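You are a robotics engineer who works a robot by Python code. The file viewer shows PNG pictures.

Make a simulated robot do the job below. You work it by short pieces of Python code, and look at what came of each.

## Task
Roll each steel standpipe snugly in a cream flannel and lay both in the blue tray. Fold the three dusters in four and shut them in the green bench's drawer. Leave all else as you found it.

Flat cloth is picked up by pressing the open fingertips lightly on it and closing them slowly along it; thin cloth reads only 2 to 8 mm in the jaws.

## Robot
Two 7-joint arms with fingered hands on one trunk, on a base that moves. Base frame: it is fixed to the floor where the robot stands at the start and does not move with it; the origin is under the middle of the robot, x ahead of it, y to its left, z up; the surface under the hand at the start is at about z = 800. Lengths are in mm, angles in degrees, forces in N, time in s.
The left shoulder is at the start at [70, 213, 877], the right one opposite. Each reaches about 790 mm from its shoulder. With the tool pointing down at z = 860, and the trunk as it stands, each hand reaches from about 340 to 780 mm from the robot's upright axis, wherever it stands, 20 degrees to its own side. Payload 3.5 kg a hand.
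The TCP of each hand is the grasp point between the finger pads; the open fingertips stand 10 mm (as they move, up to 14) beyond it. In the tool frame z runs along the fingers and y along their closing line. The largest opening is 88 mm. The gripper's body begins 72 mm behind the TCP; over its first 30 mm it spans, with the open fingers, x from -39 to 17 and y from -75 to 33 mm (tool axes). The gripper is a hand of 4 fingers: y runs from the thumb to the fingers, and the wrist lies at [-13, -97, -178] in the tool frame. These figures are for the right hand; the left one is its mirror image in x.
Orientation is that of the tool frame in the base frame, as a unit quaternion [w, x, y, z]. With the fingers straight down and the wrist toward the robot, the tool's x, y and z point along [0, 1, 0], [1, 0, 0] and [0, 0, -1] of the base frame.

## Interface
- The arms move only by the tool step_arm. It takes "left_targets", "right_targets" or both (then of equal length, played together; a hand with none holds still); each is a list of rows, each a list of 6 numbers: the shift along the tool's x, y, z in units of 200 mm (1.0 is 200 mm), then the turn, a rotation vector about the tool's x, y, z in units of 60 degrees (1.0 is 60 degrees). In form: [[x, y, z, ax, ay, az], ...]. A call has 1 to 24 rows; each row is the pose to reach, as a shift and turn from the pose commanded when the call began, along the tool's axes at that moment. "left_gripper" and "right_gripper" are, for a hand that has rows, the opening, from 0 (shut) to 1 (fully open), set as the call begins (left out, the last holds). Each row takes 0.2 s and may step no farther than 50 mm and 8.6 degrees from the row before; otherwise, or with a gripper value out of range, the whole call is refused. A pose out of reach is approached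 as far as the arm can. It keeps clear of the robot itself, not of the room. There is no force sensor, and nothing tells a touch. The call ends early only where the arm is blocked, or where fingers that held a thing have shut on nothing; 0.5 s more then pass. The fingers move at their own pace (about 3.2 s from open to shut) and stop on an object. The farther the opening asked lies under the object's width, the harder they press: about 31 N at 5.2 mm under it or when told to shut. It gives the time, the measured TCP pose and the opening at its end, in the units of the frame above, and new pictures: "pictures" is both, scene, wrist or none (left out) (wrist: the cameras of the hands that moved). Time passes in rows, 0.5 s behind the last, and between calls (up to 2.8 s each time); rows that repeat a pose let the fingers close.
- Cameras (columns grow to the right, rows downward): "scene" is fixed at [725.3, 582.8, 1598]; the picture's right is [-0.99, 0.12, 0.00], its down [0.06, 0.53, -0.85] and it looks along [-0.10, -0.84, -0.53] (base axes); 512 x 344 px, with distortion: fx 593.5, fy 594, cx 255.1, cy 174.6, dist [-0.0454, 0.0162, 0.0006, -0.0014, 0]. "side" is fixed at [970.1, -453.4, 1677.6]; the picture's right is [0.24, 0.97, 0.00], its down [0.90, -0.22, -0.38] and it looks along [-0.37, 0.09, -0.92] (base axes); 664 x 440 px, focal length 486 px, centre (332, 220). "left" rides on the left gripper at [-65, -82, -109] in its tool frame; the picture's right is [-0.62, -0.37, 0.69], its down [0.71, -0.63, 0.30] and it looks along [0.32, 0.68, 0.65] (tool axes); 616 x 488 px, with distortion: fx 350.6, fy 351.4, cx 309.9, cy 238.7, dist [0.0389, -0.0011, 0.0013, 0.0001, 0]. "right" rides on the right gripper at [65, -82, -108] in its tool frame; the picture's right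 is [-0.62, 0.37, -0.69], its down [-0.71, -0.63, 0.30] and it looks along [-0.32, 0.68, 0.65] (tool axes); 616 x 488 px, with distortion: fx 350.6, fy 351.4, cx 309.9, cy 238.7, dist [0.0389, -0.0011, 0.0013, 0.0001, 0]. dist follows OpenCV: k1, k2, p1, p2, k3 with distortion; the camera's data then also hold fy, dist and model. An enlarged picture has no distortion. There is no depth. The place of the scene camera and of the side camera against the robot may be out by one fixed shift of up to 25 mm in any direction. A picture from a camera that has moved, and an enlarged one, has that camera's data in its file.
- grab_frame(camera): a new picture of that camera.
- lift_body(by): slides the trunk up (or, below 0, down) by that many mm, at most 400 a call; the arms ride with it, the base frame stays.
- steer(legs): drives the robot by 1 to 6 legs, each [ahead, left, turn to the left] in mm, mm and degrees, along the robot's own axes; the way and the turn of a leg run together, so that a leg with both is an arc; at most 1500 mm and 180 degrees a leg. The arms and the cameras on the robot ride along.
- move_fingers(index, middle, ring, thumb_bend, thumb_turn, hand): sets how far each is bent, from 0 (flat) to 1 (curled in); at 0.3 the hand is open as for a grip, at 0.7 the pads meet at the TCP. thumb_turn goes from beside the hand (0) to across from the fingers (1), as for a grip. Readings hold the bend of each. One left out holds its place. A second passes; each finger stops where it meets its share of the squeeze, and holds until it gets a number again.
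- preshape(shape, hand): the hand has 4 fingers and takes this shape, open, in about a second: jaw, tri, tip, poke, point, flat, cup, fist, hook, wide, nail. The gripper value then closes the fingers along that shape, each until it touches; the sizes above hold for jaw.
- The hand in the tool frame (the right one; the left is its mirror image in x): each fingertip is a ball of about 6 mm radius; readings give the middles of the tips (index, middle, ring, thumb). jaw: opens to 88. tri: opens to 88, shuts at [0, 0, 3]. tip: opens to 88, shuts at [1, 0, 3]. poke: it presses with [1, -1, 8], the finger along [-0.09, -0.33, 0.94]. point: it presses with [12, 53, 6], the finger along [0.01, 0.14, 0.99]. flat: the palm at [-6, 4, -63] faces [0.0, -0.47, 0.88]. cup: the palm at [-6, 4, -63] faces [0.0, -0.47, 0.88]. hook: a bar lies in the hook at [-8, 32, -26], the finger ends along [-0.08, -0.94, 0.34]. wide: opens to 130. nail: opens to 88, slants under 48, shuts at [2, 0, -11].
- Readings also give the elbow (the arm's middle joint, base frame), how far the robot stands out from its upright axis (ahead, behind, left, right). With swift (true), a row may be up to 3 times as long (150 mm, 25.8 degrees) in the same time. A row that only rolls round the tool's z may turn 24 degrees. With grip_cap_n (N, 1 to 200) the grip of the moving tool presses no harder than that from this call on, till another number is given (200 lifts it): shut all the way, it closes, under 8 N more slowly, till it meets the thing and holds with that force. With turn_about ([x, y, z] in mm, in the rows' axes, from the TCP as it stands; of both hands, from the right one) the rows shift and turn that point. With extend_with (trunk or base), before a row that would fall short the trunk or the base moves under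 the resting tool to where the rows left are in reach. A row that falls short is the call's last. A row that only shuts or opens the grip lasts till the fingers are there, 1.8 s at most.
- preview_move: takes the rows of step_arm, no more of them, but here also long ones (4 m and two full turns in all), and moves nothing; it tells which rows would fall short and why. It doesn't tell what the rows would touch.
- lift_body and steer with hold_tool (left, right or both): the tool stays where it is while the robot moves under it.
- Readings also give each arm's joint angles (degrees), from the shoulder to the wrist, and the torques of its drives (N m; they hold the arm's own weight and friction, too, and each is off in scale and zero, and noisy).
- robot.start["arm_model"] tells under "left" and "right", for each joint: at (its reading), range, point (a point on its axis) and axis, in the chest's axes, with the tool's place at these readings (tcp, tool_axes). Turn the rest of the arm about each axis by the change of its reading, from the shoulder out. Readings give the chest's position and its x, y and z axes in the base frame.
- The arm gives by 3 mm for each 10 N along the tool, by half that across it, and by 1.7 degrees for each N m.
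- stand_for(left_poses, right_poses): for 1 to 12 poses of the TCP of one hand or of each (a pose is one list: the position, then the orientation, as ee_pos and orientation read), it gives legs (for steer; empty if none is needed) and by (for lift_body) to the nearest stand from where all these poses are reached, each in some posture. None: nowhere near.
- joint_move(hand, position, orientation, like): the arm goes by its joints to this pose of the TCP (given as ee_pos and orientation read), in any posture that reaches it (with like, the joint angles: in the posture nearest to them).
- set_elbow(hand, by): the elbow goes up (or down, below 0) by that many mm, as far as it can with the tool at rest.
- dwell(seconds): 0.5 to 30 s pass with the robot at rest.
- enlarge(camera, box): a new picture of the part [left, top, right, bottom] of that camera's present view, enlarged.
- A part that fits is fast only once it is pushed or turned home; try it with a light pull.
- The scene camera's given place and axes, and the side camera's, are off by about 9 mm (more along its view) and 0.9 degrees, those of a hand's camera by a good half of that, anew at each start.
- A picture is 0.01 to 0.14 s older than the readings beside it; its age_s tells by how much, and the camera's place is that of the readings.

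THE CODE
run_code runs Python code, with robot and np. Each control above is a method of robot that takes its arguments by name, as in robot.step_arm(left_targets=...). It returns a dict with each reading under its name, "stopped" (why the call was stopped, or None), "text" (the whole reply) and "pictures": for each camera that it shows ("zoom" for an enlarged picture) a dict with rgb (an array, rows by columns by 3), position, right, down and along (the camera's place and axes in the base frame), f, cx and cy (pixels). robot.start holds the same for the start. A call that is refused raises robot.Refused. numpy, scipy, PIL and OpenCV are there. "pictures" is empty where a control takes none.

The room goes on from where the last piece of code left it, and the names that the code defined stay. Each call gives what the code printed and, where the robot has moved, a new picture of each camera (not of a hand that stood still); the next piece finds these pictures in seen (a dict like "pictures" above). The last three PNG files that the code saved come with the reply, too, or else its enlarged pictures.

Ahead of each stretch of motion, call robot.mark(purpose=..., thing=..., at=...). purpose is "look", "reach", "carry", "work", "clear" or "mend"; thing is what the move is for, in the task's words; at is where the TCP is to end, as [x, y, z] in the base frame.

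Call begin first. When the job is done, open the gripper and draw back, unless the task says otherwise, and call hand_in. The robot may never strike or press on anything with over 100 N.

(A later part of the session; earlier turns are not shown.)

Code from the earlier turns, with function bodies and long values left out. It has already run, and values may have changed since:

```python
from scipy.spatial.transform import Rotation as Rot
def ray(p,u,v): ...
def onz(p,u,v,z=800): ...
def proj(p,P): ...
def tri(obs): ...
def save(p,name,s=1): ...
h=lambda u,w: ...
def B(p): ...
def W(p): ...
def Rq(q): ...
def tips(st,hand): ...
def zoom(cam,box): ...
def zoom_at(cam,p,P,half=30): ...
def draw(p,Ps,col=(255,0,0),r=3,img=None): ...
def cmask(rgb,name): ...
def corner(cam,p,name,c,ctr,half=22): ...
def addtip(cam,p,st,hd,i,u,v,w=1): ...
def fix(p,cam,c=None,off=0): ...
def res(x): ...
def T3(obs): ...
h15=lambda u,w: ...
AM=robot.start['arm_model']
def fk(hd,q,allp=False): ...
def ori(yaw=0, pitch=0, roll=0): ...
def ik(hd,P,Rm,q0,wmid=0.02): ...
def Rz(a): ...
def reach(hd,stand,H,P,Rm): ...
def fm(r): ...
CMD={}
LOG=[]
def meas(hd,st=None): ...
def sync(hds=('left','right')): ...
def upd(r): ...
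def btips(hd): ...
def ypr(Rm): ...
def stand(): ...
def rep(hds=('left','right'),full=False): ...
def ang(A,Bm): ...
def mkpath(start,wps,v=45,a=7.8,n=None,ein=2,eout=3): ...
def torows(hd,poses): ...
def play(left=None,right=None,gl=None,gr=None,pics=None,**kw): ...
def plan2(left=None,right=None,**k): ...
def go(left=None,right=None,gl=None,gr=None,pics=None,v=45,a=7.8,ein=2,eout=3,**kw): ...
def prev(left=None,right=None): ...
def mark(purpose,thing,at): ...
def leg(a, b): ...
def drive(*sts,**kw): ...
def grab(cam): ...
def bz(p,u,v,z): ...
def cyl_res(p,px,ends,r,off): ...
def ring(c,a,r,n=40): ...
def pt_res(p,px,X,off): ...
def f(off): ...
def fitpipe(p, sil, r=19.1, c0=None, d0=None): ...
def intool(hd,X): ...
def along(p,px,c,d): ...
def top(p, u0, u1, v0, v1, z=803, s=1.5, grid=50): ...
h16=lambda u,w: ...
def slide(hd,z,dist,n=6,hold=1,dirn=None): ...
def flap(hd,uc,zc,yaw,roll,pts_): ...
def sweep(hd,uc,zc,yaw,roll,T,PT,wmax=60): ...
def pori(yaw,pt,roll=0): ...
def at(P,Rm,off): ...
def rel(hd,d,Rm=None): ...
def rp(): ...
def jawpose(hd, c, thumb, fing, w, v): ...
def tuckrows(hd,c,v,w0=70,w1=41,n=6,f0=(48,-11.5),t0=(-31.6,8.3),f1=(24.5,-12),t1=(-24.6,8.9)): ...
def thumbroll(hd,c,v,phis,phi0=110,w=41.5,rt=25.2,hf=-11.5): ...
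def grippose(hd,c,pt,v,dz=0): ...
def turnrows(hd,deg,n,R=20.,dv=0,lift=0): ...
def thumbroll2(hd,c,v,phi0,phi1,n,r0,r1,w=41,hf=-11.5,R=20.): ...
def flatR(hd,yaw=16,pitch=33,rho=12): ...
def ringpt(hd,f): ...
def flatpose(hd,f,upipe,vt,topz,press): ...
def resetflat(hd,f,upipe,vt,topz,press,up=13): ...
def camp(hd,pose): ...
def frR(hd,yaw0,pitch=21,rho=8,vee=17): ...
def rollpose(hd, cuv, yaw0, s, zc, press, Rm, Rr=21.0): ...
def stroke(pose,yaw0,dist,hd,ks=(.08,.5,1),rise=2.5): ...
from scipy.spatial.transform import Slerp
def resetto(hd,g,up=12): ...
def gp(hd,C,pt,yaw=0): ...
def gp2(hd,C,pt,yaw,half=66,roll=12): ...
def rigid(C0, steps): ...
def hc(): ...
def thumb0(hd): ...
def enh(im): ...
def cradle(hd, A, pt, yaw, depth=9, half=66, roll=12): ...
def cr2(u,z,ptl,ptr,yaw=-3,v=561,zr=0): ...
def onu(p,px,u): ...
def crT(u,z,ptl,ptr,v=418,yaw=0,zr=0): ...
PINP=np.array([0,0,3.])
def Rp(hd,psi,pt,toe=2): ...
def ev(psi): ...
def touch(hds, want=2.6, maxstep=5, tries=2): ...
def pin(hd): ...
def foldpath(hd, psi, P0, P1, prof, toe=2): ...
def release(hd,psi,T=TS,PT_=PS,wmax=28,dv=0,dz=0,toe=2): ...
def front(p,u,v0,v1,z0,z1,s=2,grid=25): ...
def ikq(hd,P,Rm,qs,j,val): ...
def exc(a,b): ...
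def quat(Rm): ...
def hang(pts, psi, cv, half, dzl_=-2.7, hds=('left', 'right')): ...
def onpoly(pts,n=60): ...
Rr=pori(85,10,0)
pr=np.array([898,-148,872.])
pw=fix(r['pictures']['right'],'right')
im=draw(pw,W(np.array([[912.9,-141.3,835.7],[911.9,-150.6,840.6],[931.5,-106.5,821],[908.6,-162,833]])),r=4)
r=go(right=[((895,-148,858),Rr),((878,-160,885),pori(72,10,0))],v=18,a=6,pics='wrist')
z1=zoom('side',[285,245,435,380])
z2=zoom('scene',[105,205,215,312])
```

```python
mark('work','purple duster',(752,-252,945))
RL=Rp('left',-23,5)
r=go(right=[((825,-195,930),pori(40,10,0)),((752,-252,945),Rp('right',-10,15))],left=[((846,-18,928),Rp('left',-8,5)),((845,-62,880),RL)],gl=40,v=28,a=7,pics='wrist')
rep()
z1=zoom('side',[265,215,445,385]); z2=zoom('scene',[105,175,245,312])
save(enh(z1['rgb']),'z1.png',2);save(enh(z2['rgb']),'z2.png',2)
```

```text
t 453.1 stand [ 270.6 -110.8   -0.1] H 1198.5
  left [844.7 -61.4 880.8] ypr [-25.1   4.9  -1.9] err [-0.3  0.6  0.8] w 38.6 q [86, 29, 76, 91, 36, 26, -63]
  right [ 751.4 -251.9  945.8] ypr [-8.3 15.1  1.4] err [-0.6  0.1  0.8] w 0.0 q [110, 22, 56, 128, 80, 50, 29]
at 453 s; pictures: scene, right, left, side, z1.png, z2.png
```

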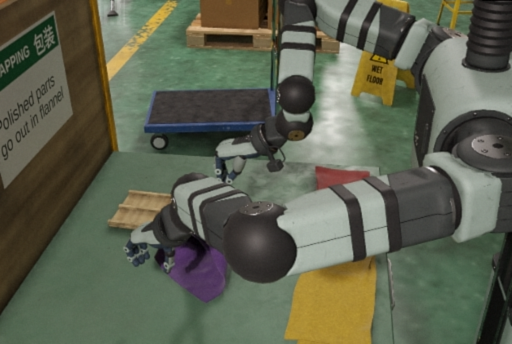

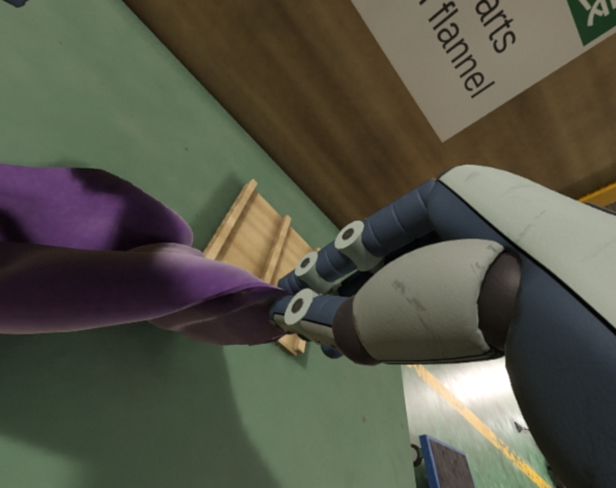

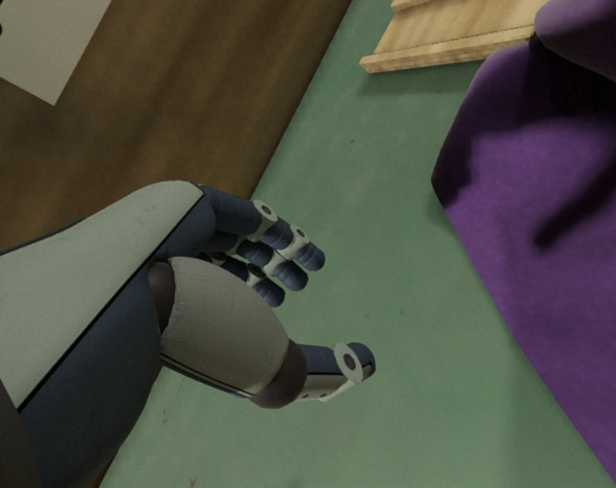

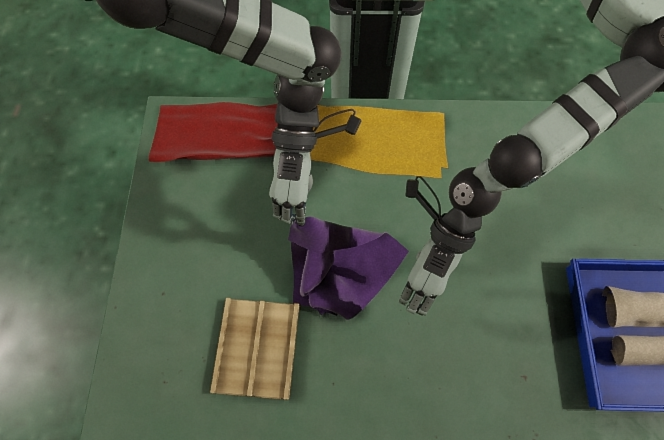

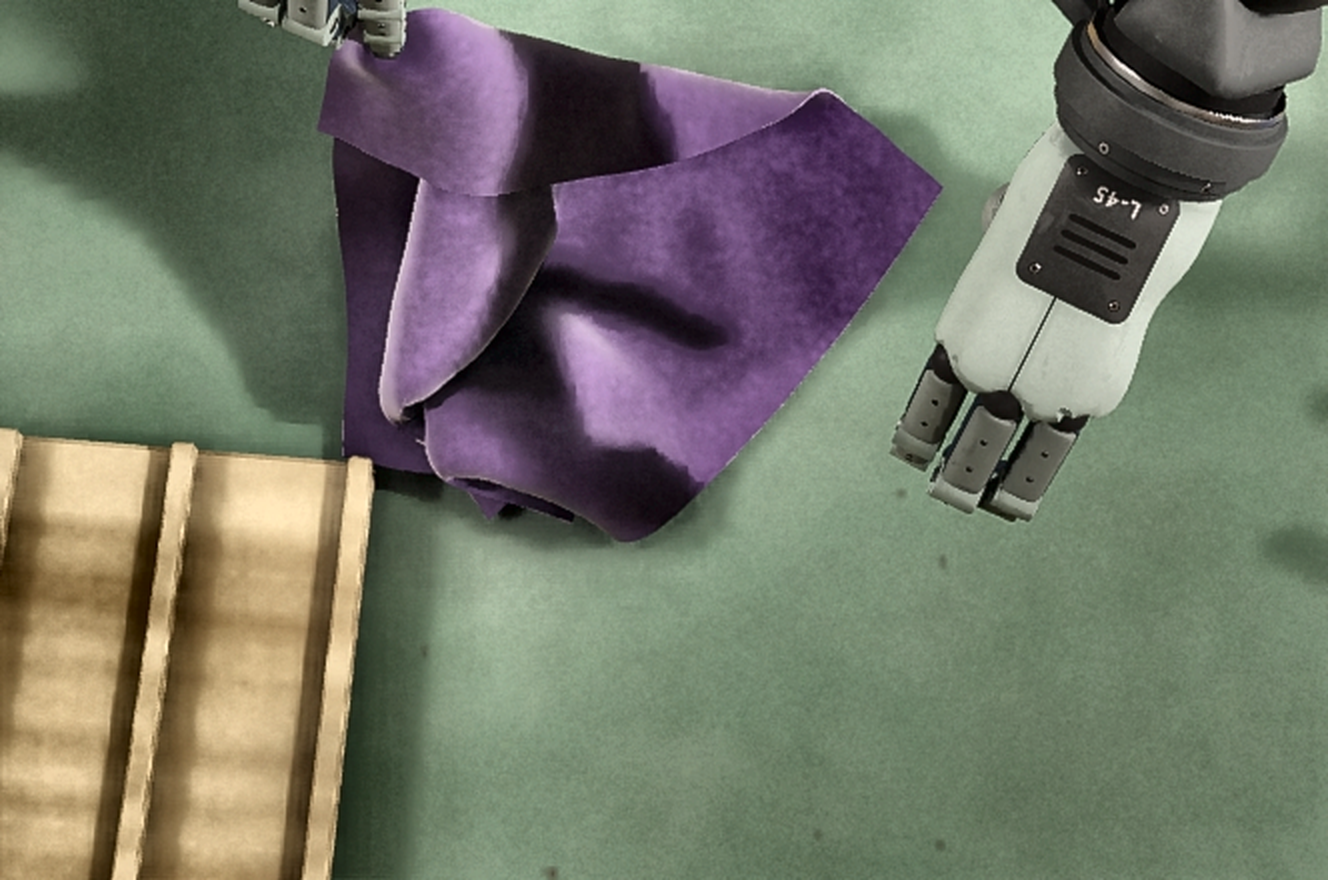

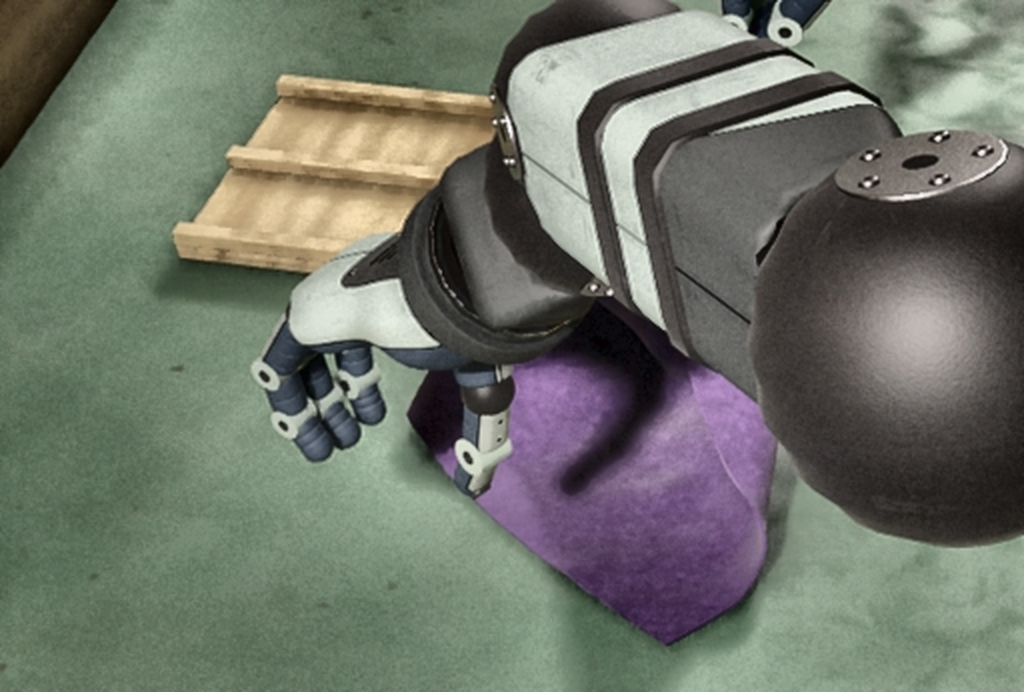

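```python
A_=bz(z1,*h(942,187),804);E_=bz(z1,*h(760,432),804);F_=bz(z1,*h(850,110),806)
print(A_,E_,F_, T3([(z1,*h(942,187)),(z2,*h(670,644))]))
d=E_-A_;psi=np.degrees(np.arctan2(d[1],d[0]));print(psi)
e=ev(psi);s_=Rz(psi)@np.array([0,-1.,0])
PL=A_+e*37+s_*20;print(PL)
RL=Rp('left',psi,3,0)
for z in (806,):
    print(reach('left',stand(),1198,(PL[0],PL[1],z),RL))
pw=fix(r['pictures']['left'],'left')
print([bz(pw,*p,800.5) for p in [(500,305),(560,405),(612,482)]], [np.dot(bz(pw,*p,800.5)-A_,s_) for p in [(500,305),(560,405),(612,482)]])
ps=grab('side')
save(top(ps,620,1000,-380,60,804,2.4),'top.png')
```

```text
[755.5 -49.9 804. ] [ 847.6 -118.1  804. ] [726.7 -83.  806. ] (array([756.7, -49.3, 803.5]), [1.4, 1.4])
-36.52894592177349
[773.4 -88.  804. ]
(array([ 86. ,  24.1,  56.6,  95.6,  18.3,  25.1, -66.1]), np.float64(0.00013476131106340497), np.float64(47.087423244907185))
[array([814.3, -98.7, 800.5]), array([777.9, -69.6, 800.5]), array([757. , -54.7, 800.5])] [np.float64(4.245998374099838), np.float64(2.4652957689543316), np.float64(2.975314925669653)]
at 453 s; pictures: top.png
```

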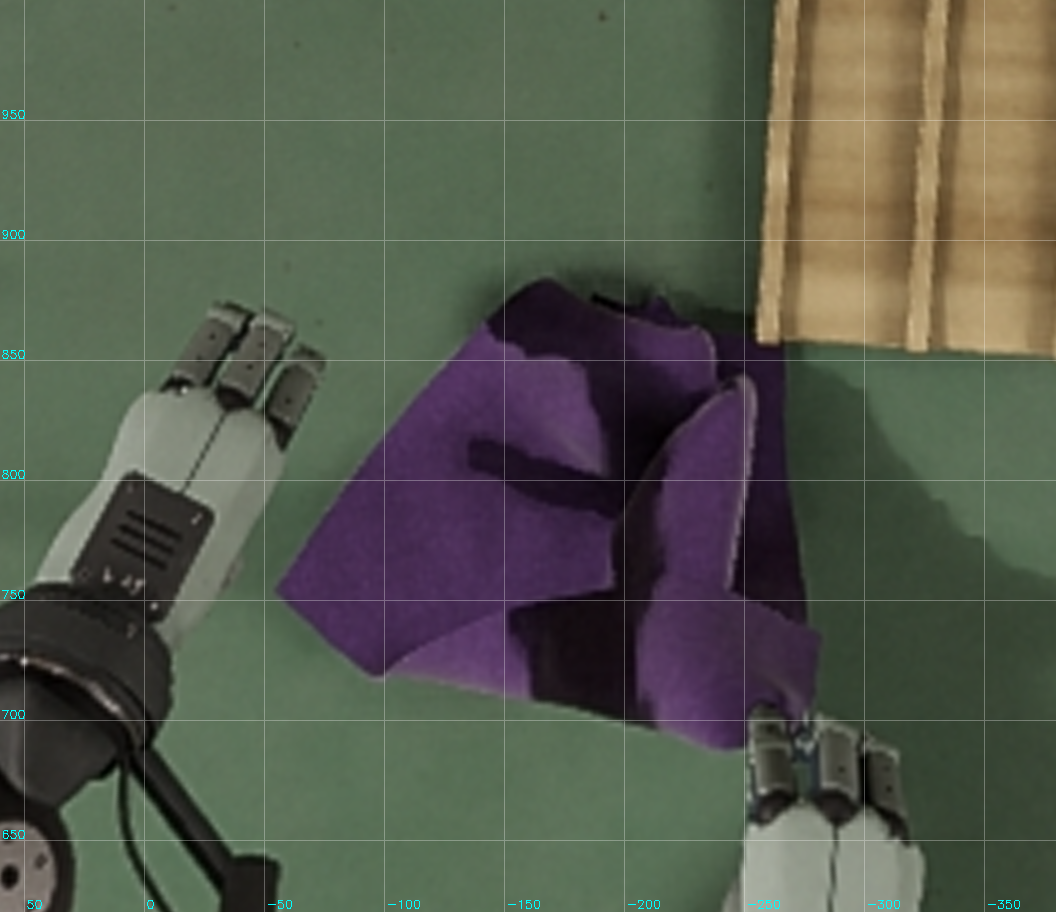

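```python
PL=A_+e*37+s_*24
RL=Rp('left',psi,4,0)
mark('reach','purple duster',(PL[0],PL[1],806))
go(left=[((PL[0]+8,PL[1]+3,835),RL),((PL[0],PL[1],806),RL)],v=25,eout=4)
rep(('left',),True)
```

```text
t 455.3 stand [ 270.6 -110.8   -0.1] H 1198.7
  left [770.8 -91.3 810.1] ypr [-36.4   4.2  -2. ] err [-0.2 -0.1  4.1] w 39.0 q [77, 29, 71, 97, 24, 29, -75]
    tips [[-4.6, 26.1, 2.7], [9.0, 26.3, 3.5], [23.0, 25.2, -0.2], [1.5, -27.1, 1.8]] z [809.5 808.2 811.4 806.3] bend [0.52, 0.52, 0.52, 0.54, 1.0] tq [11.02, -0.62, 4.29, 0.48, -0.07, -0.22, 0.06]
at 455 s; pictures: scene, left, side
```

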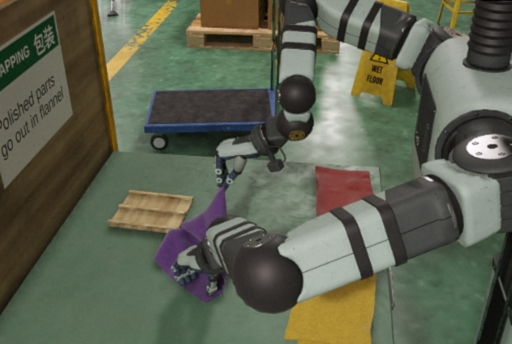

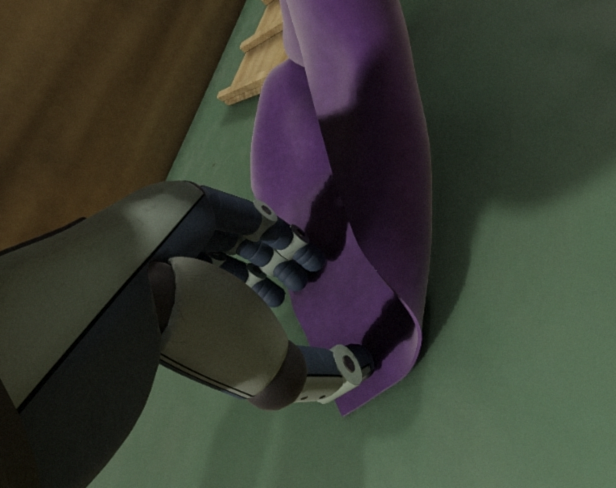

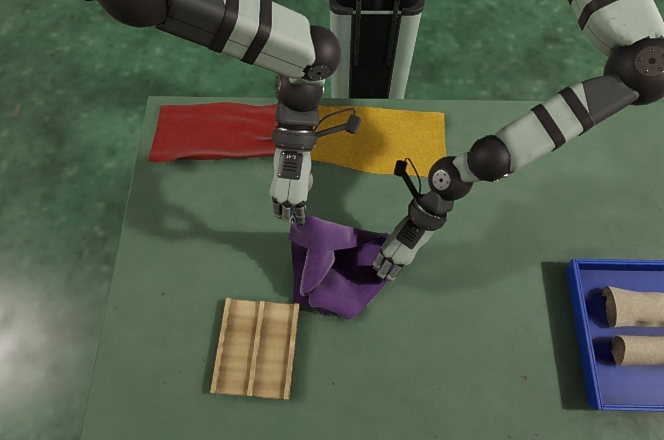

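```python
for l in LOG[-28:]:
    if 'left_ee_pos' in l:
        o=[]
        for hd in ('left','right'):
            p,Rm=meas(hd,l);o.append(f"{p} {ypr(Rm)} w{l[hd+'_width']} tz{B(tips(l,hd))[:,2]}")
        print(l['time'],' | '.join(o))
```

```text
383.4 [ 667.1 -328.7  846.4] [ 0.6  4.  -2. ] w0.0 tz[844.3 842.1 845.7 844.8] | [ 676.5 -534.6  849.7] [4.6 3.7 1.7] w0.0 tz[846.5 847.2 849.  846.3]
385.6 [ 680.2 -341.   808.6] [-1.9  0.2 -2. ] w23.6 tz[805.4 806.  808.4 806. ] | [ 676.  -534.6  849.9] [4.6 3.8 1.7] w0.0 tz[846.7 847.4 849.2 846.5]
387.7 [ 669.3 -340.1  808.6] [-1.9  0.1 -2.1] w0.0 tz[805.1 806.1 807.2 805.5] | [ 676.3 -534.5  849.7] [4.6 3.8 1.7] w0.0 tz[846.5 847.2 849.  846.3]
389.4 [ 660.6 -339.8  844.2] [ 0.2  3.8 -1.6] w0.0 tz[841.  841.3 842.9 841. ] | [ 676.5 -534.6  849.6] [4.6 3.7 1.7] w0.0 tz[846.4 847.1 848.9 846.2]
394.0 [ 494.6 -335.8  818. ] [ 0.1 29.1 -1.2] w0.0 tz[816.1 816.5 815.9 813.3] | [ 489.9 -538.8  820.6] [ 4.3 29.1  1.5] w0.0 tz[818.8 817.1 818.7 815.8]
397.7 [ 421.2 -331.   846.8] [ 0.2  0.1 -2. ] w29.3 tz[844.1 843.8 845.8 844.7] | [ 417.3 -543.9  849.9] [ 4.3 -0.2  1.9] w28.7 tz[846.9 846.5 847.3 847.7]
400.1 [ 530.5 -337.1  810. ] [ 2.8  0.3 -2. ] w29.6 tz[807.4 807.1 809.1 807.8] | [ 546.4 -531.2  811.7] [7.3 0.1 1.9] w28.7 tz[808.8 808.9 809.2 809.3]
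402.3 [ 444.3 -338.9  810.5] [-1.   0.2 -2.2] w29.1 tz[807.8 807.9 809.5 808.2] | [ 446.1 -535.   811.2] [3.  0.4 2.1] w28.1 tz[808.8 807.9 808.7 808.8]
408.7 [ 527.5 -340.2  810.1] [-1.3 -0.  -2.1] w16.3 tz[806.4 807.5 809.1 808.7] | [ 529.5 -534.5  811.7] [3.2 0.4 2.1] w27.7 tz[808.7 808.4 810.9 809.2]
410.6 [ 588.3 -313.1  926.1] [-1.8  0.2 -1.9] w28.9 tz[923.5 923.  925.3 924.6] | [ 589.6 -521.2  925.1] [2.2 0.  2. ] w28.3 tz[921.2 921.7 924.2 922.8]
411.0 [ 589.2 -314.   925.9] [-1.8  0.2 -1.9] w28.9 tz[923.3 922.8 925.1 924.4] | [ 589.6 -521.2  925. ] [2.2 0.1 2.1] w28.3 tz[921.1 921.6 924.1 922.6]
413.7 [499.2  -2.6 925.8] [-2.   0.4 -1.8] w28.9 tz[923.3 922.7 925.  924.2] | [ 499.3 -209.5  925.1] [2.  0.1 2.1] w28.3 tz[921.2 921.7 924.2 922.8]
417.0 [585.3  21.6 912.5] [-4.9  0.1 -1.9] w28.9 tz[909.9 909.3 911.6 911. ] | [ 499.7 -209.8  924.8] [2.  0.1 2.1] w28.3 tz[920.9 921.4 923.9 922.5]
418.8 [584.8  21.1 911.8] [-4.8 -0.1 -2.2] w28.9 tz[909.1 908.5 910.7 910.4] | [ 499.4 -210.1  924.7] [2.  0.1 2.1] w28.3 tz[920.8 921.3 923.8 922.4]
421.0 [590.3 -10.8 808.1] [-3.   0.2 -2. ] w40.7 tz[805.7 805.3 806.9 806.3] | [ 582.6 -199.6  811.2] [-2.9  0.1  2.1] w39.1 tz[808.1 808.1 810.3 809.4]
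423.9 [590.1 -11.3 809. ] [-3.   0.3 -2.1] w0.0 tz[805.8 805.2 808.7 804.8] | [ 582.7 -197.4  811.9] [-2.7 -0.   2.3] w0.0 tz[809.3 807.9 811.3 808.9]
425.6 [589.9 -10.7 851.6] [-3.   0.2 -2. ] w0.0 tz[847.5 847.3 851.3 848.1] | [ 582.3 -199.6  854.3] [-2.8 -0.3  2.1] w0.0 tz[850.4 850.3 853.8 851.3]
427.7 [612.7 -10.9 963.3] [-1.5  2.  -1.8] w0.0 tz[959.3 959.1 963.1 959.7] | [ 607.9 -199.3  965.7] [-1.6  1.9  2. ] w0.0 tz[961.9 961.9 965.2 962.5]
432.8 [459.5  -9.  816.5] [-1.9 25.  -1.8] w0.0 tz[814.9 813.9 816.  811.6] | [ 454.3 -200.1  819.1] [-1.1 24.9  1.9] w0.0 tz[816.7 816.6 818.3 813.7]
435.2 [431.8  -7.9 846.5] [-1.6  7.1 -2. ] w26.0 tz[845.8 845.6 847.6 840.5] | [ 426.6 -200.3  849.5] [-1.4  7.   2.1] w26.2 tz[848.9 846.7 850.5 845.2]
437.0 [580.6   0.4 935.6] [-2.1  5.2 -1.6] w26.0 tz[934.3 934.1 936.3 930.2] | [ 579.8 -214.7  935.6] [1.9 4.8 1.9] w26.2 tz[934.2 932.1 935.9 932.1]
439.8 [846.4  -7.2 934.9] [-2.   5.1 -1.6] w26.0 tz[933.5 933.4 935.5 929.6] | [ 846.5 -222.5  934.2] [2.  4.9 1.8] w26.2 tz[932.8 930.7 934.5 930.7]
443.5 [845.6  -7.  935.6] [-2.   5.2 -1.6] w26.0 tz[934.3 934.1 936.3 930.2] | [ 898.3 -148.9  873.4] [84.9  0.9 -9.9] w27.0 tz[869.6 871.5 877.1 871.2]
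444.9 [845.6  -7.  935.6] [-2.   5.2 -1.6] w26.0 tz[934.3 934.1 936.3 930.2] | [ 899.8 -146.4  835.9] [85.   0.9 -9.9] w27.0 tz[832.1 834.  839.6 833.8]
447.1 [845.6  -7.  935.6] [-2.   5.2 -1.6] w26.0 tz[934.3 934.1 936.3 930.2] | [ 899.7 -146.3  836. ] [84.9  0.9 -9.9] w0.0 tz[831.9 833.6 839.9 833.2]
448.7 [845.6  -7.2 935.6] [-2.   5.2 -1.6] w26.0 tz[934.3 934.1 936.3 930.2] | [ 878.  -160.5  885.9] [72.4  3.2 -9.4] w0.0 tz[881.9 883.2 889.5 882.3]
453.1 [844.7 -61.4 880.8] [-25.1   4.9  -1.9] w38.6 tz[880.5 879.3 882.4 875.8] | [ 751.4 -251.9  945.8] [-8.3 15.1  1.4] w0.0 tz[943.1 941.7 944.6 942.1]
455.3 [770.8 -91.3 810.1] [-36.4   4.2  -2. ] w39.0 tz[809.5 808.2 811.4 806.3] | [ 750.5 -252.1  945.8] [-8.1 15.1  1.4] w0.0 tz[943.1 941.7 944.6 942.1]
at 455 s; pictures: none, as the robot has not moved
```

```python
RL=Rp('left',psi,0,0)
mark('reach','purple duster',(PL[0],PL[1],806))
play(left=[(np.array([PL[0],PL[1],806.]),RL)])
rep(('left',),True)
play(left=[CMD['left']],gl=0)
rep(('left',),True)
mark('work','purple duster',(PL[0],PL[1]+10,850))
r=go(left=[((PL[0],PL[1]+2,825),RL),((PL[0],PL[1]+12,852),Rp('left',psi+6,2,0))],v=16,pics='wrist')
rep(('left',),True)
```

```text
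t 455.9 stand [ 270.6 -110.8   -0.1] H 1198.5
  left [771.7 -91.8 808.3] ypr [-36.4   0.2  -1.8] err [ 0.7 -0.6  2.3] w 39.1 q [78, 27, 72, 95, 30, 27, -72]
    tips [[-4.6, 26.1, 2.7], [9.3, 24.9, 2.6], [23.0, 25.2, -0.2], [-0.9, -27.9, 2.9]] z [805.8 805.5 807.9 805.3] bend [0.52, 0.53, 0.52, 0.54, 1.0] tq [11.78, 0.16, 4.96, 1.37, -0.38, -0.15, 0.04]
t 458.8 stand [ 270.6 -110.8   -0.1] H 1198.6
  left [770.6 -92.3 808.7] ypr [-36.5   0.2  -1.9] err [-0.3 -1.1  2.7] w 0.0 q [78, 27, 72, 95, 30, 27, -72]
    tips [[-4.3, 2.7, 3.8], [11.2, 1.8, 3.4], [23.3, -2.0, 0.7], [1.2, -5.8, 2.8]] z [805.1 804.9 807.2 805.8] bend [0.7, 0.71, 0.72, 0.7, 1.0] tq [11.69, 0.32, 4.91, 0.19, -0.34, 0.29, -0.05]
t 460.4 stand [ 270.6 -110.8   -0.1] H 1197.9
  left [770.5 -78.7 852.2] ypr [-30.5   2.2  -1.8] err [-0.5  0.5  0.2] w 0.0 q [82, 31, 75, 103, 37, 33, -62]
    tips [[-4.3, 2.7, 3.8], [9.5, 2.4, 3.1], [23.3, -2.0, 0.7], [1.2, -5.8, 2.8]] z [848.6 848.9 850.7 849.1] bend [0.7, 0.71, 0.72, 0.7, 1.0] tq [13.19, 0.47, 7.57, 0.74, -0.86, 0.34, 0.08]
at 461 s; pictures: scene, left, side
```

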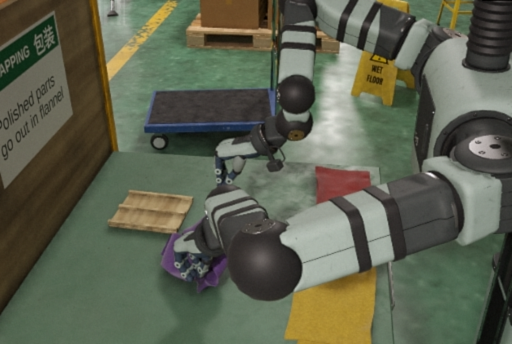

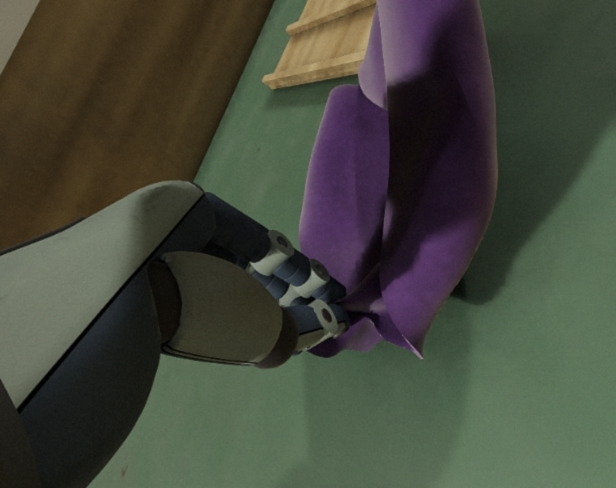

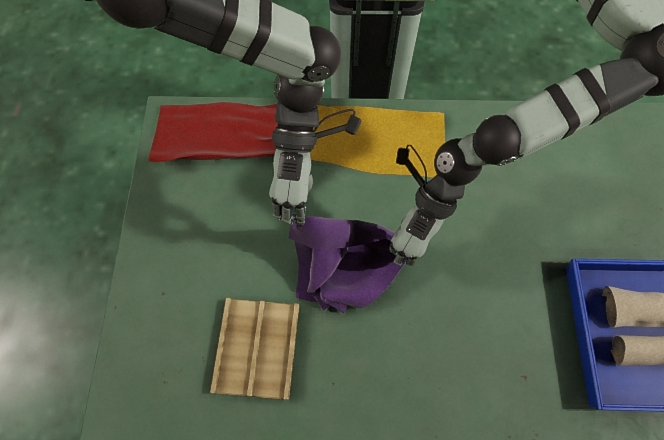

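```python
L=[((785,-20,950),Rp('left',-15,10,2)),((840,48,1055),Rp('left',0,20,2)),((900,85,1100),Rp('left',0,28,2))]
R=[((780,-228,985),Rp('right',-5,17,2)),((840,-180,1045),Rp('right',0,22,2)),((900,-147,1078),Rp('right',0,28,2))]
pl=plan2(L,R,v=30,a=6)
print([round(float(np.linalg.norm(a[0]-b[0]))) for a,b in zip(pl['left'],pl['right'])])
for hd,w in (('left',L),('right',R)):
    for P,Rm in w: q,e_,m=reach(hd,stand(),1198,P,Rm);print(hd,np.round(q).astype(int),round(e_,1),round(m))
```

```text
[197, 198, 199, 201, 203, 206, 209, 212, 216, 222, 226, 230, 232, 233]
left [108  36  58 118  38  36 -36] 0.0 26
left [123  40  57 116  49  36 -23] 0.0 28
left [115  48  68 106  41  36 -45] 0.0 38
right [130  10  36 125  48  41  19] 0.0 19
right [132  10  42 113  43  34   4] 0.0 31
right [129   4  43  98  40  31  -1] 0.0 27
at 461 s; pictures: none, as the robot has not moved
```

```python
mark('work','purple duster',(900,-147,1078))
r=play(pl['left'],pl['right'],pics='wrist')
rep()
z1=zoom('side',[300,220,520,420]); z2=zoom('scene',[40,100,240,344])
save(enh(z1['rgb']),'z1.png',2);save(enh(z2['rgb']),'z2.png',2)
```

```text
t 464.4 stand [ 270.6 -110.8   -0.1] H 1197.3
  left [ 899.    85.2 1099.9] ypr [-2.1 28.1 -1.2] err [-1.   0.2 -0.1] w 0.0 q [104, 51, 85, 107, 47, 39, -50]
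  right [ 899.3 -147.  1079.3] ypr [ 2.4 28.1  0.9] err [-0.7  0.   1.3] w 0.0 q [121, 13, 59, 98, 51, 38, -10]
at 465 s; pictures: scene, right, left, side, z1.png, z2.png
```

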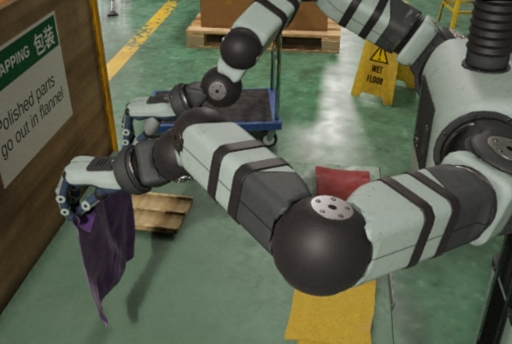

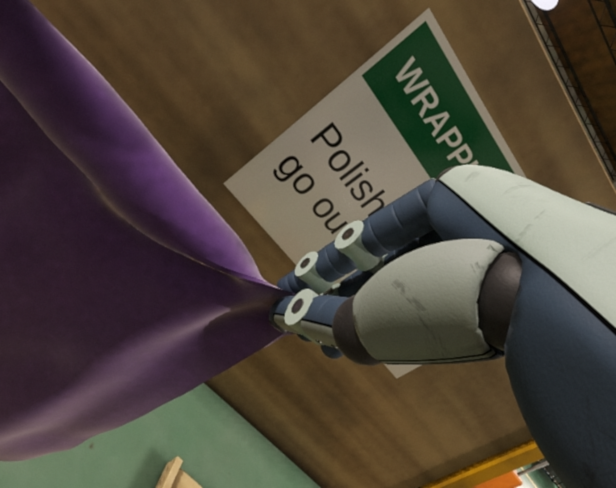

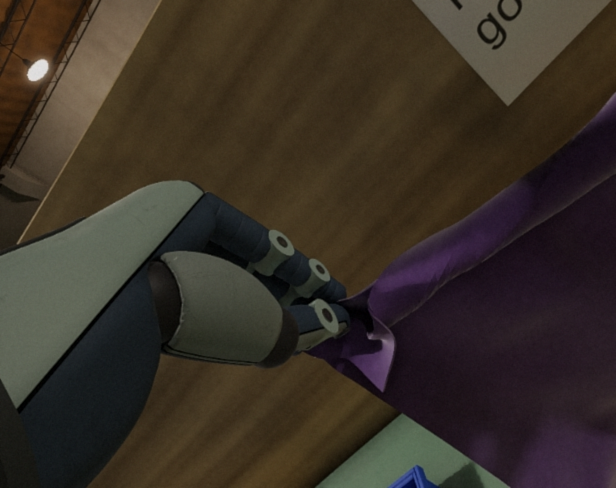

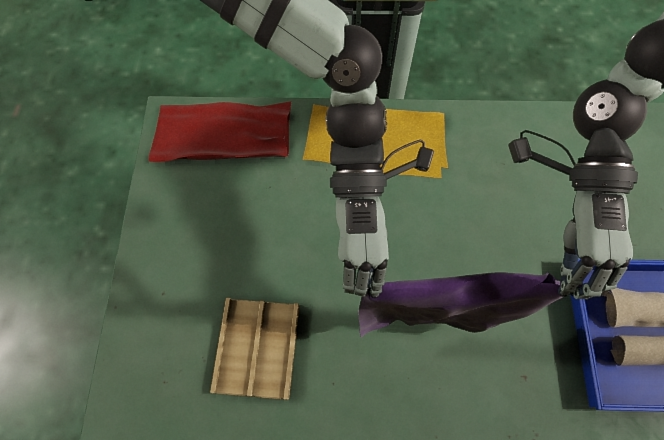

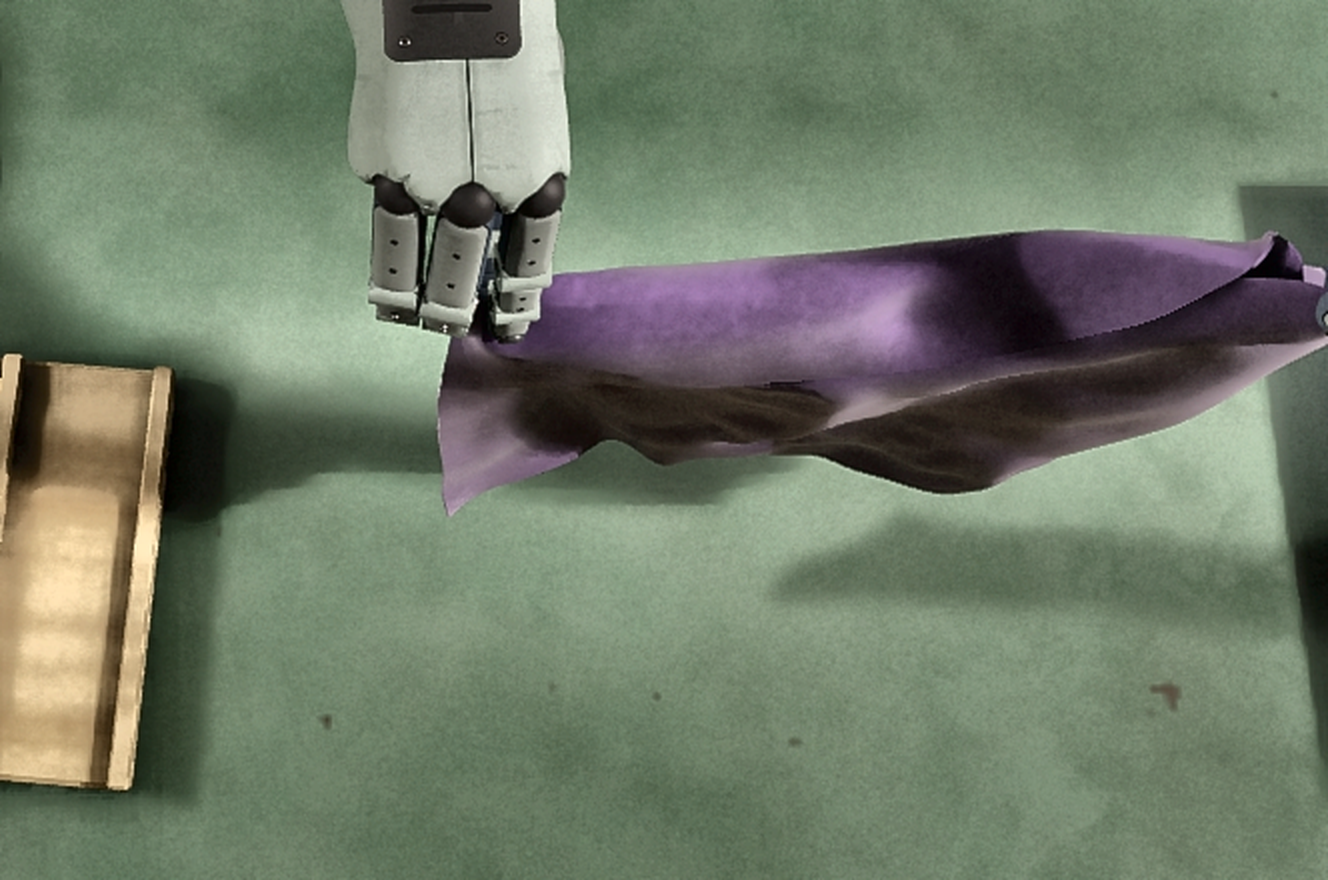

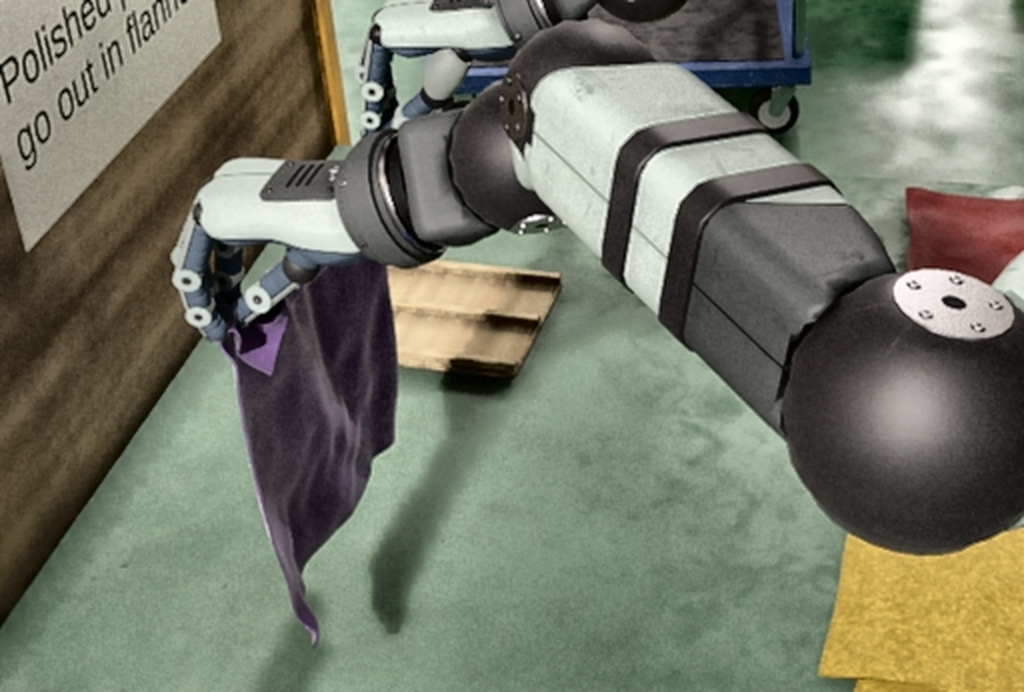

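```python
def onv(p,px,v):
    o,e=ray(p,*px);o=B(o);e=B(e);return o+e*(v-o[1])/e[1]
for v in (95,105,115): print('D',onv(z2,h(315,645),v))
for v in (-170,-160,-150): print('C',onv(z2,h(395,445),v))
for px in [(985,490),(945,493),(665,465),(820,457)]:
    print(px,T3([(z1,*h(*px)),(z2,*h(315,645))]))
pr_=pin('right')+[0,0,3.5]
o,e_=ray(z1,*h(448,516));o=B(o);e_=B(e_)
for t in np.arange(560,700,15): X=o+e_*t;print(X,round(float(np.linalg.norm(X-pr_)),1))
print(pr_,pin('left'))
z3=zoom('scene',[55,180,165,335]);save(enh(z3['rgb']),'z3.png',2)
```

```text
D [893.9  95.  865.3]
D [888.7 105.  876.5]
D [883.5 115.  887.7]
C [ 939.2 -170.   791.6]
C [ 935.  -160.   800.3]
C [ 930.8 -150.   809.1]
(985, 490) (array([908.9,  66.5, 833.3]), [0.1, 0.1])
(945, 493) (array([911.2,  55.3, 822.5]), [3.1, 3.1])
(665, 465) (array([917.4, -27. , 752.2]), [35.8, 35.8])
(820, 457) (array([908.5,  21.8, 796.1]), [21.0, 21.0])
[ 967.7 -159.7 1125.1] 81.8
[ 965.3 -158.8 1110.3] 72.3
[ 963.  -158.  1095.5] 64.8
[ 960.7 -157.2 1080.7] 60.2
[ 958.4 -156.3 1065.9] 59.2
[ 956.1 -155.5 1051.1] 61.9
[ 953.8 -154.7 1036.3] 67.9
[ 951.5 -153.9 1021.5] 76.5
[ 949.2 -153.  1006.7] 86.7
[ 946.9 -152.2  991.9] 98.2
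[ 901.4 -146.9 1078.9] [ 901.4   84.9 1097.4]
at 466 s; pictures: z3.png
```

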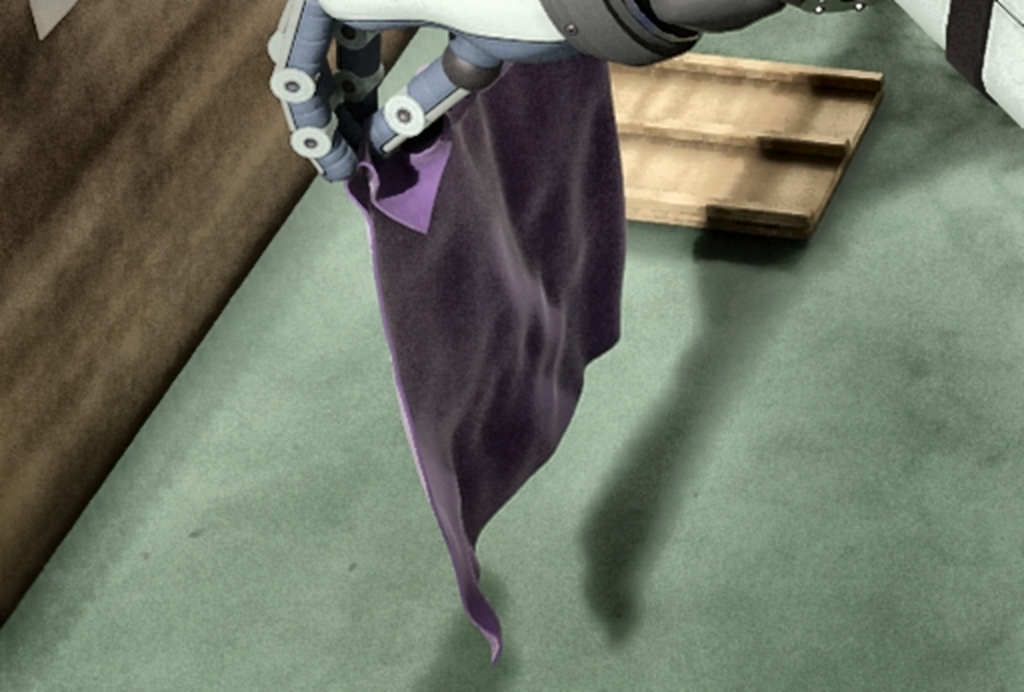

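```python
z4=zoom('side',[345,285,530,345]);save(enh(z4['rgb']),'z4.png',2)
print(z4['rgb'].shape)
es=onpoly([(985,490),(945,493),(880,478),(820,457),(740,460),(665,465),(610,440),(560,450),(440,400)],200)
for c in [(495,665),(490,600),(480,535),(515,485),(550,455),(570,410),(585,365),(620,340)]:
    r=[T3([(z1,*h(*a)),(z3,*h(*c))]) for a in es];er=np.array([x[1][0] for x in r]);idx=[i for i in range(len(er)) if er[i]<1.0 and er[i]<=er[max(0,i-1)] and er[i]<=er[min(len(er)-1,i+1)]] or [np.argmin(er)]
    print(c,[(es[i].round(),r[i][0],er[i]) for i in idx])
im=enh(z3['rgb'])
for hd,dv in(('left',22),('right',-13)):
    P=pin(hd)+[0,dv,3.5];im=draw(z3,W(np.array([P-[0,0,k] for k in range(0,300,25)])),img=im,r=2,col=(255,255,0) if hd=='left' else (255,0,0))
save(im,'z3.png',2)
```

```text
(440, 664, 3)
(495, 665) [(array([985., 490.]), array([908.5,  67.2, 831. ]), np.float64(0.0))]
(490, 600) [(array([965., 491.]), array([912.8,  53.3, 851.4]), np.float64(0.0))]
(480, 535) [(array([959., 492.]), array([917. ,  43.9, 876. ]), np.float64(0.1)), (array([957., 492.]), array([917.2,  43.1, 875.3]), np.float64(0.1))]
(515, 485) [(array([884., 479.]), array([912.8,  16.1, 876.9]), np.float64(0.2)), (array([881., 478.]), array([912.8,  15.4, 876.4]), np.float64(0.2))]
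(550, 455) [(array([828., 460.]), array([905.7,  -4. , 875.4]), np.float64(0.2)), (array([825., 459.]), array([905.6,  -4.7, 875. ]), np.float64(0.2))]
(570, 410) [(array([757., 459.]), array([906.2, -30.5, 876.1]), np.float64(0.1)), (array([754., 459.]), array([906.3, -31.4, 875.4]), np.float64(0.1))]
(585, 365) [(array([686., 464.]), array([908.5, -57.3, 877.3]), np.float64(0.0))]
(620, 340) [(array([622., 445.]), array([901.2, -80.2, 872.7]), np.float64(0.0))]
at 466 s; pictures: z4.png, z3.png
```

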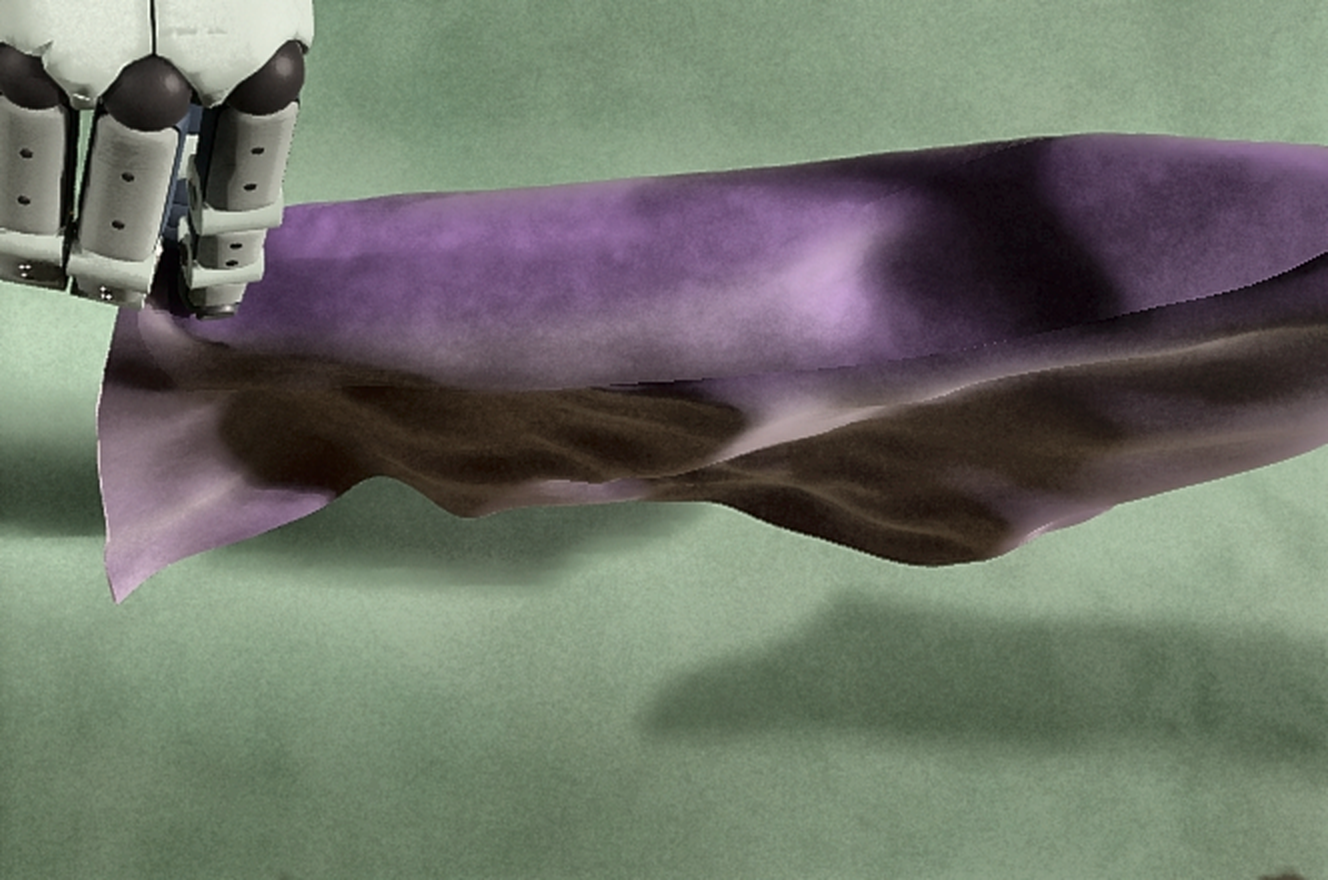

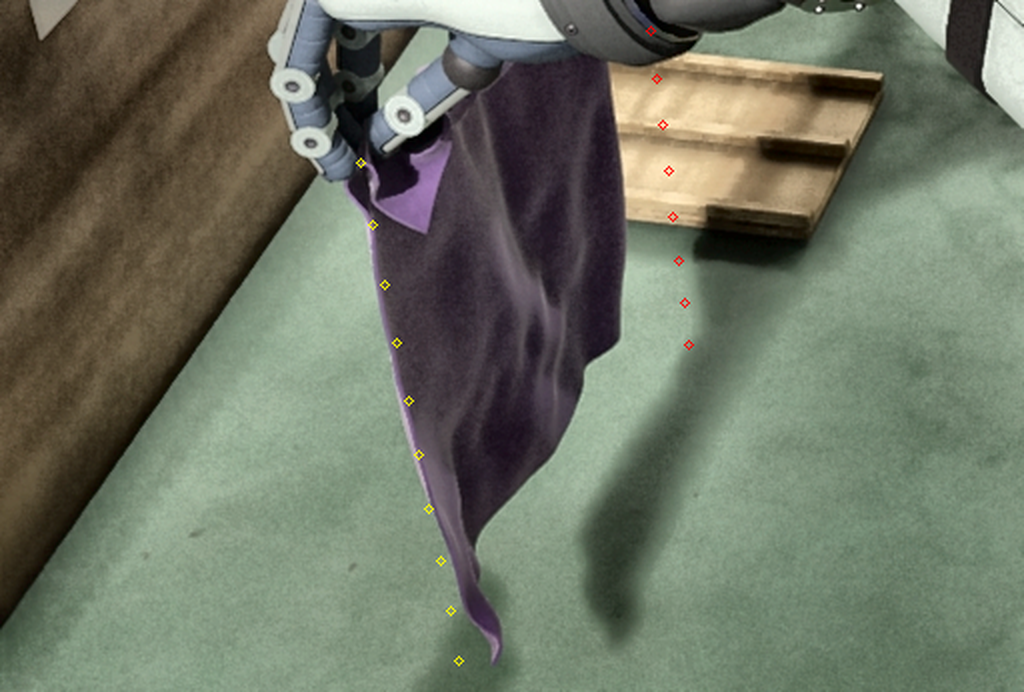

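```python
def both(pts,vl=85,vr=-147):
    # pts: (u right, h right, du left, dh left, pitch) of the pinch points
    L=[];R=[]
    for u_,h_,du,dh,pt in pts:
        Rl=Rp('left',0,pt,2);Rr_=Rp('right',0,pt,2)
        L.append((np.array([u_+du,vl,799.5+h_+dh])-Rl@PINP,Rl));R.append((np.array([u_,vr,802.3+h_])-Rr_@PINP,Rr_))
    return L,R
pts=[(800,258,0,24,26),(715,238,0,24,22),(693,220,0,24,20),(718,194,0,24,20),(770,150,3,20,22),(830,102,8,12,25),(885,68,12,3,28),(915,56,14,-3,28)]
L,R=both(pts)
for hd,w in (('left',L),('right',R)):
    for P,Rm in w: q,e_,m=reach(hd,stand(),1198,P,Rm);print(hd,P,np.round(q).astype(int),round(e_,1),round(m))
pl=plan2(L,R,v=24,a=6)
print(len(pl['left']))
prev(pl['left'][:24],pl['right'][:24])
```

```text
left [ 798.7   85.1 1084.2] [126  53  61 130  53  42 -25] 0.0 14
left [ 713.9   85.1 1064.3] [151  41  32 144  44  38  -8] 15.0 0
left [ 692.    85.1 1046.3] [151  40  29 144  40  36  -9] 28.8 0
left [ 717.    85.1 1020.3] [142  39  29 144  38  49 -10] 5.5 0
left [771.9  85.1 972.3] [103  59  62 131  35  57 -44] 0.0 13
left [836.7  85.1 916.2] [ 97  50  50 113   2  53 -65] 0.0 31
left [895.6  85.1 873.1] [ 92  38  43  94  -9  46 -62] 0.0 50
left [927.6  85.1 855.1] [ 88  33  44  83  -8  41 -59] 0.0 56
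right [ 798.7 -147.1 1063. ] [135   3  49 120  58  37  22] 0.0 24
right [ 713.9 -147.1 1043.1] [141  -7  53 136  67  33  48] 0.0 8
right [ 692.  -147.1 1025.1] [140 -11  54 139  69  33  56] 0.0 5
right [ 717.  -147.1  999.1] [132 -10  49 133  68  38  49] 0.0 11
right [ 768.9 -147.1  955.1] [118  -3  46 119  65  49  33] 0.0 19
right [ 828.7 -147.1  907. ] [106   3  44 103  47  56   6] 0.0 26
right [ 883.6 -147.1  872.9] [ 94   8  46  88  25  57 -23] 0.0 31
right [ 913.6 -147.1  860.9] [ 91   7  45  79  19  52 -29] 0.0 30
25
left hand would fall short: row 9, 10, 11, 12 (row 9: joint 4 at its end (1 is at the shoulder); short by 21.0 mm and 1.0 degrees; another posture of the arm reaches the last pose; with extend_with the robot looks for a place from which the rows are in reach)
left fingertips at the last pose, as now bent (base frame): [[916.0, -159.0, 856.0], [919.0, -145.0, 857.0], [918.0, -130.0, 857.0], [909.0, -150.0, 853.0]]
right fingertips at the last pose, as now bent (base frame): [[847.0, -371.0, 862.0], [838.0, -384.0, 860.0], [834.0, -397.0, 863.0], [838.0, -372.0, 859.0]]
at 466 s; pictures: scene, side
```

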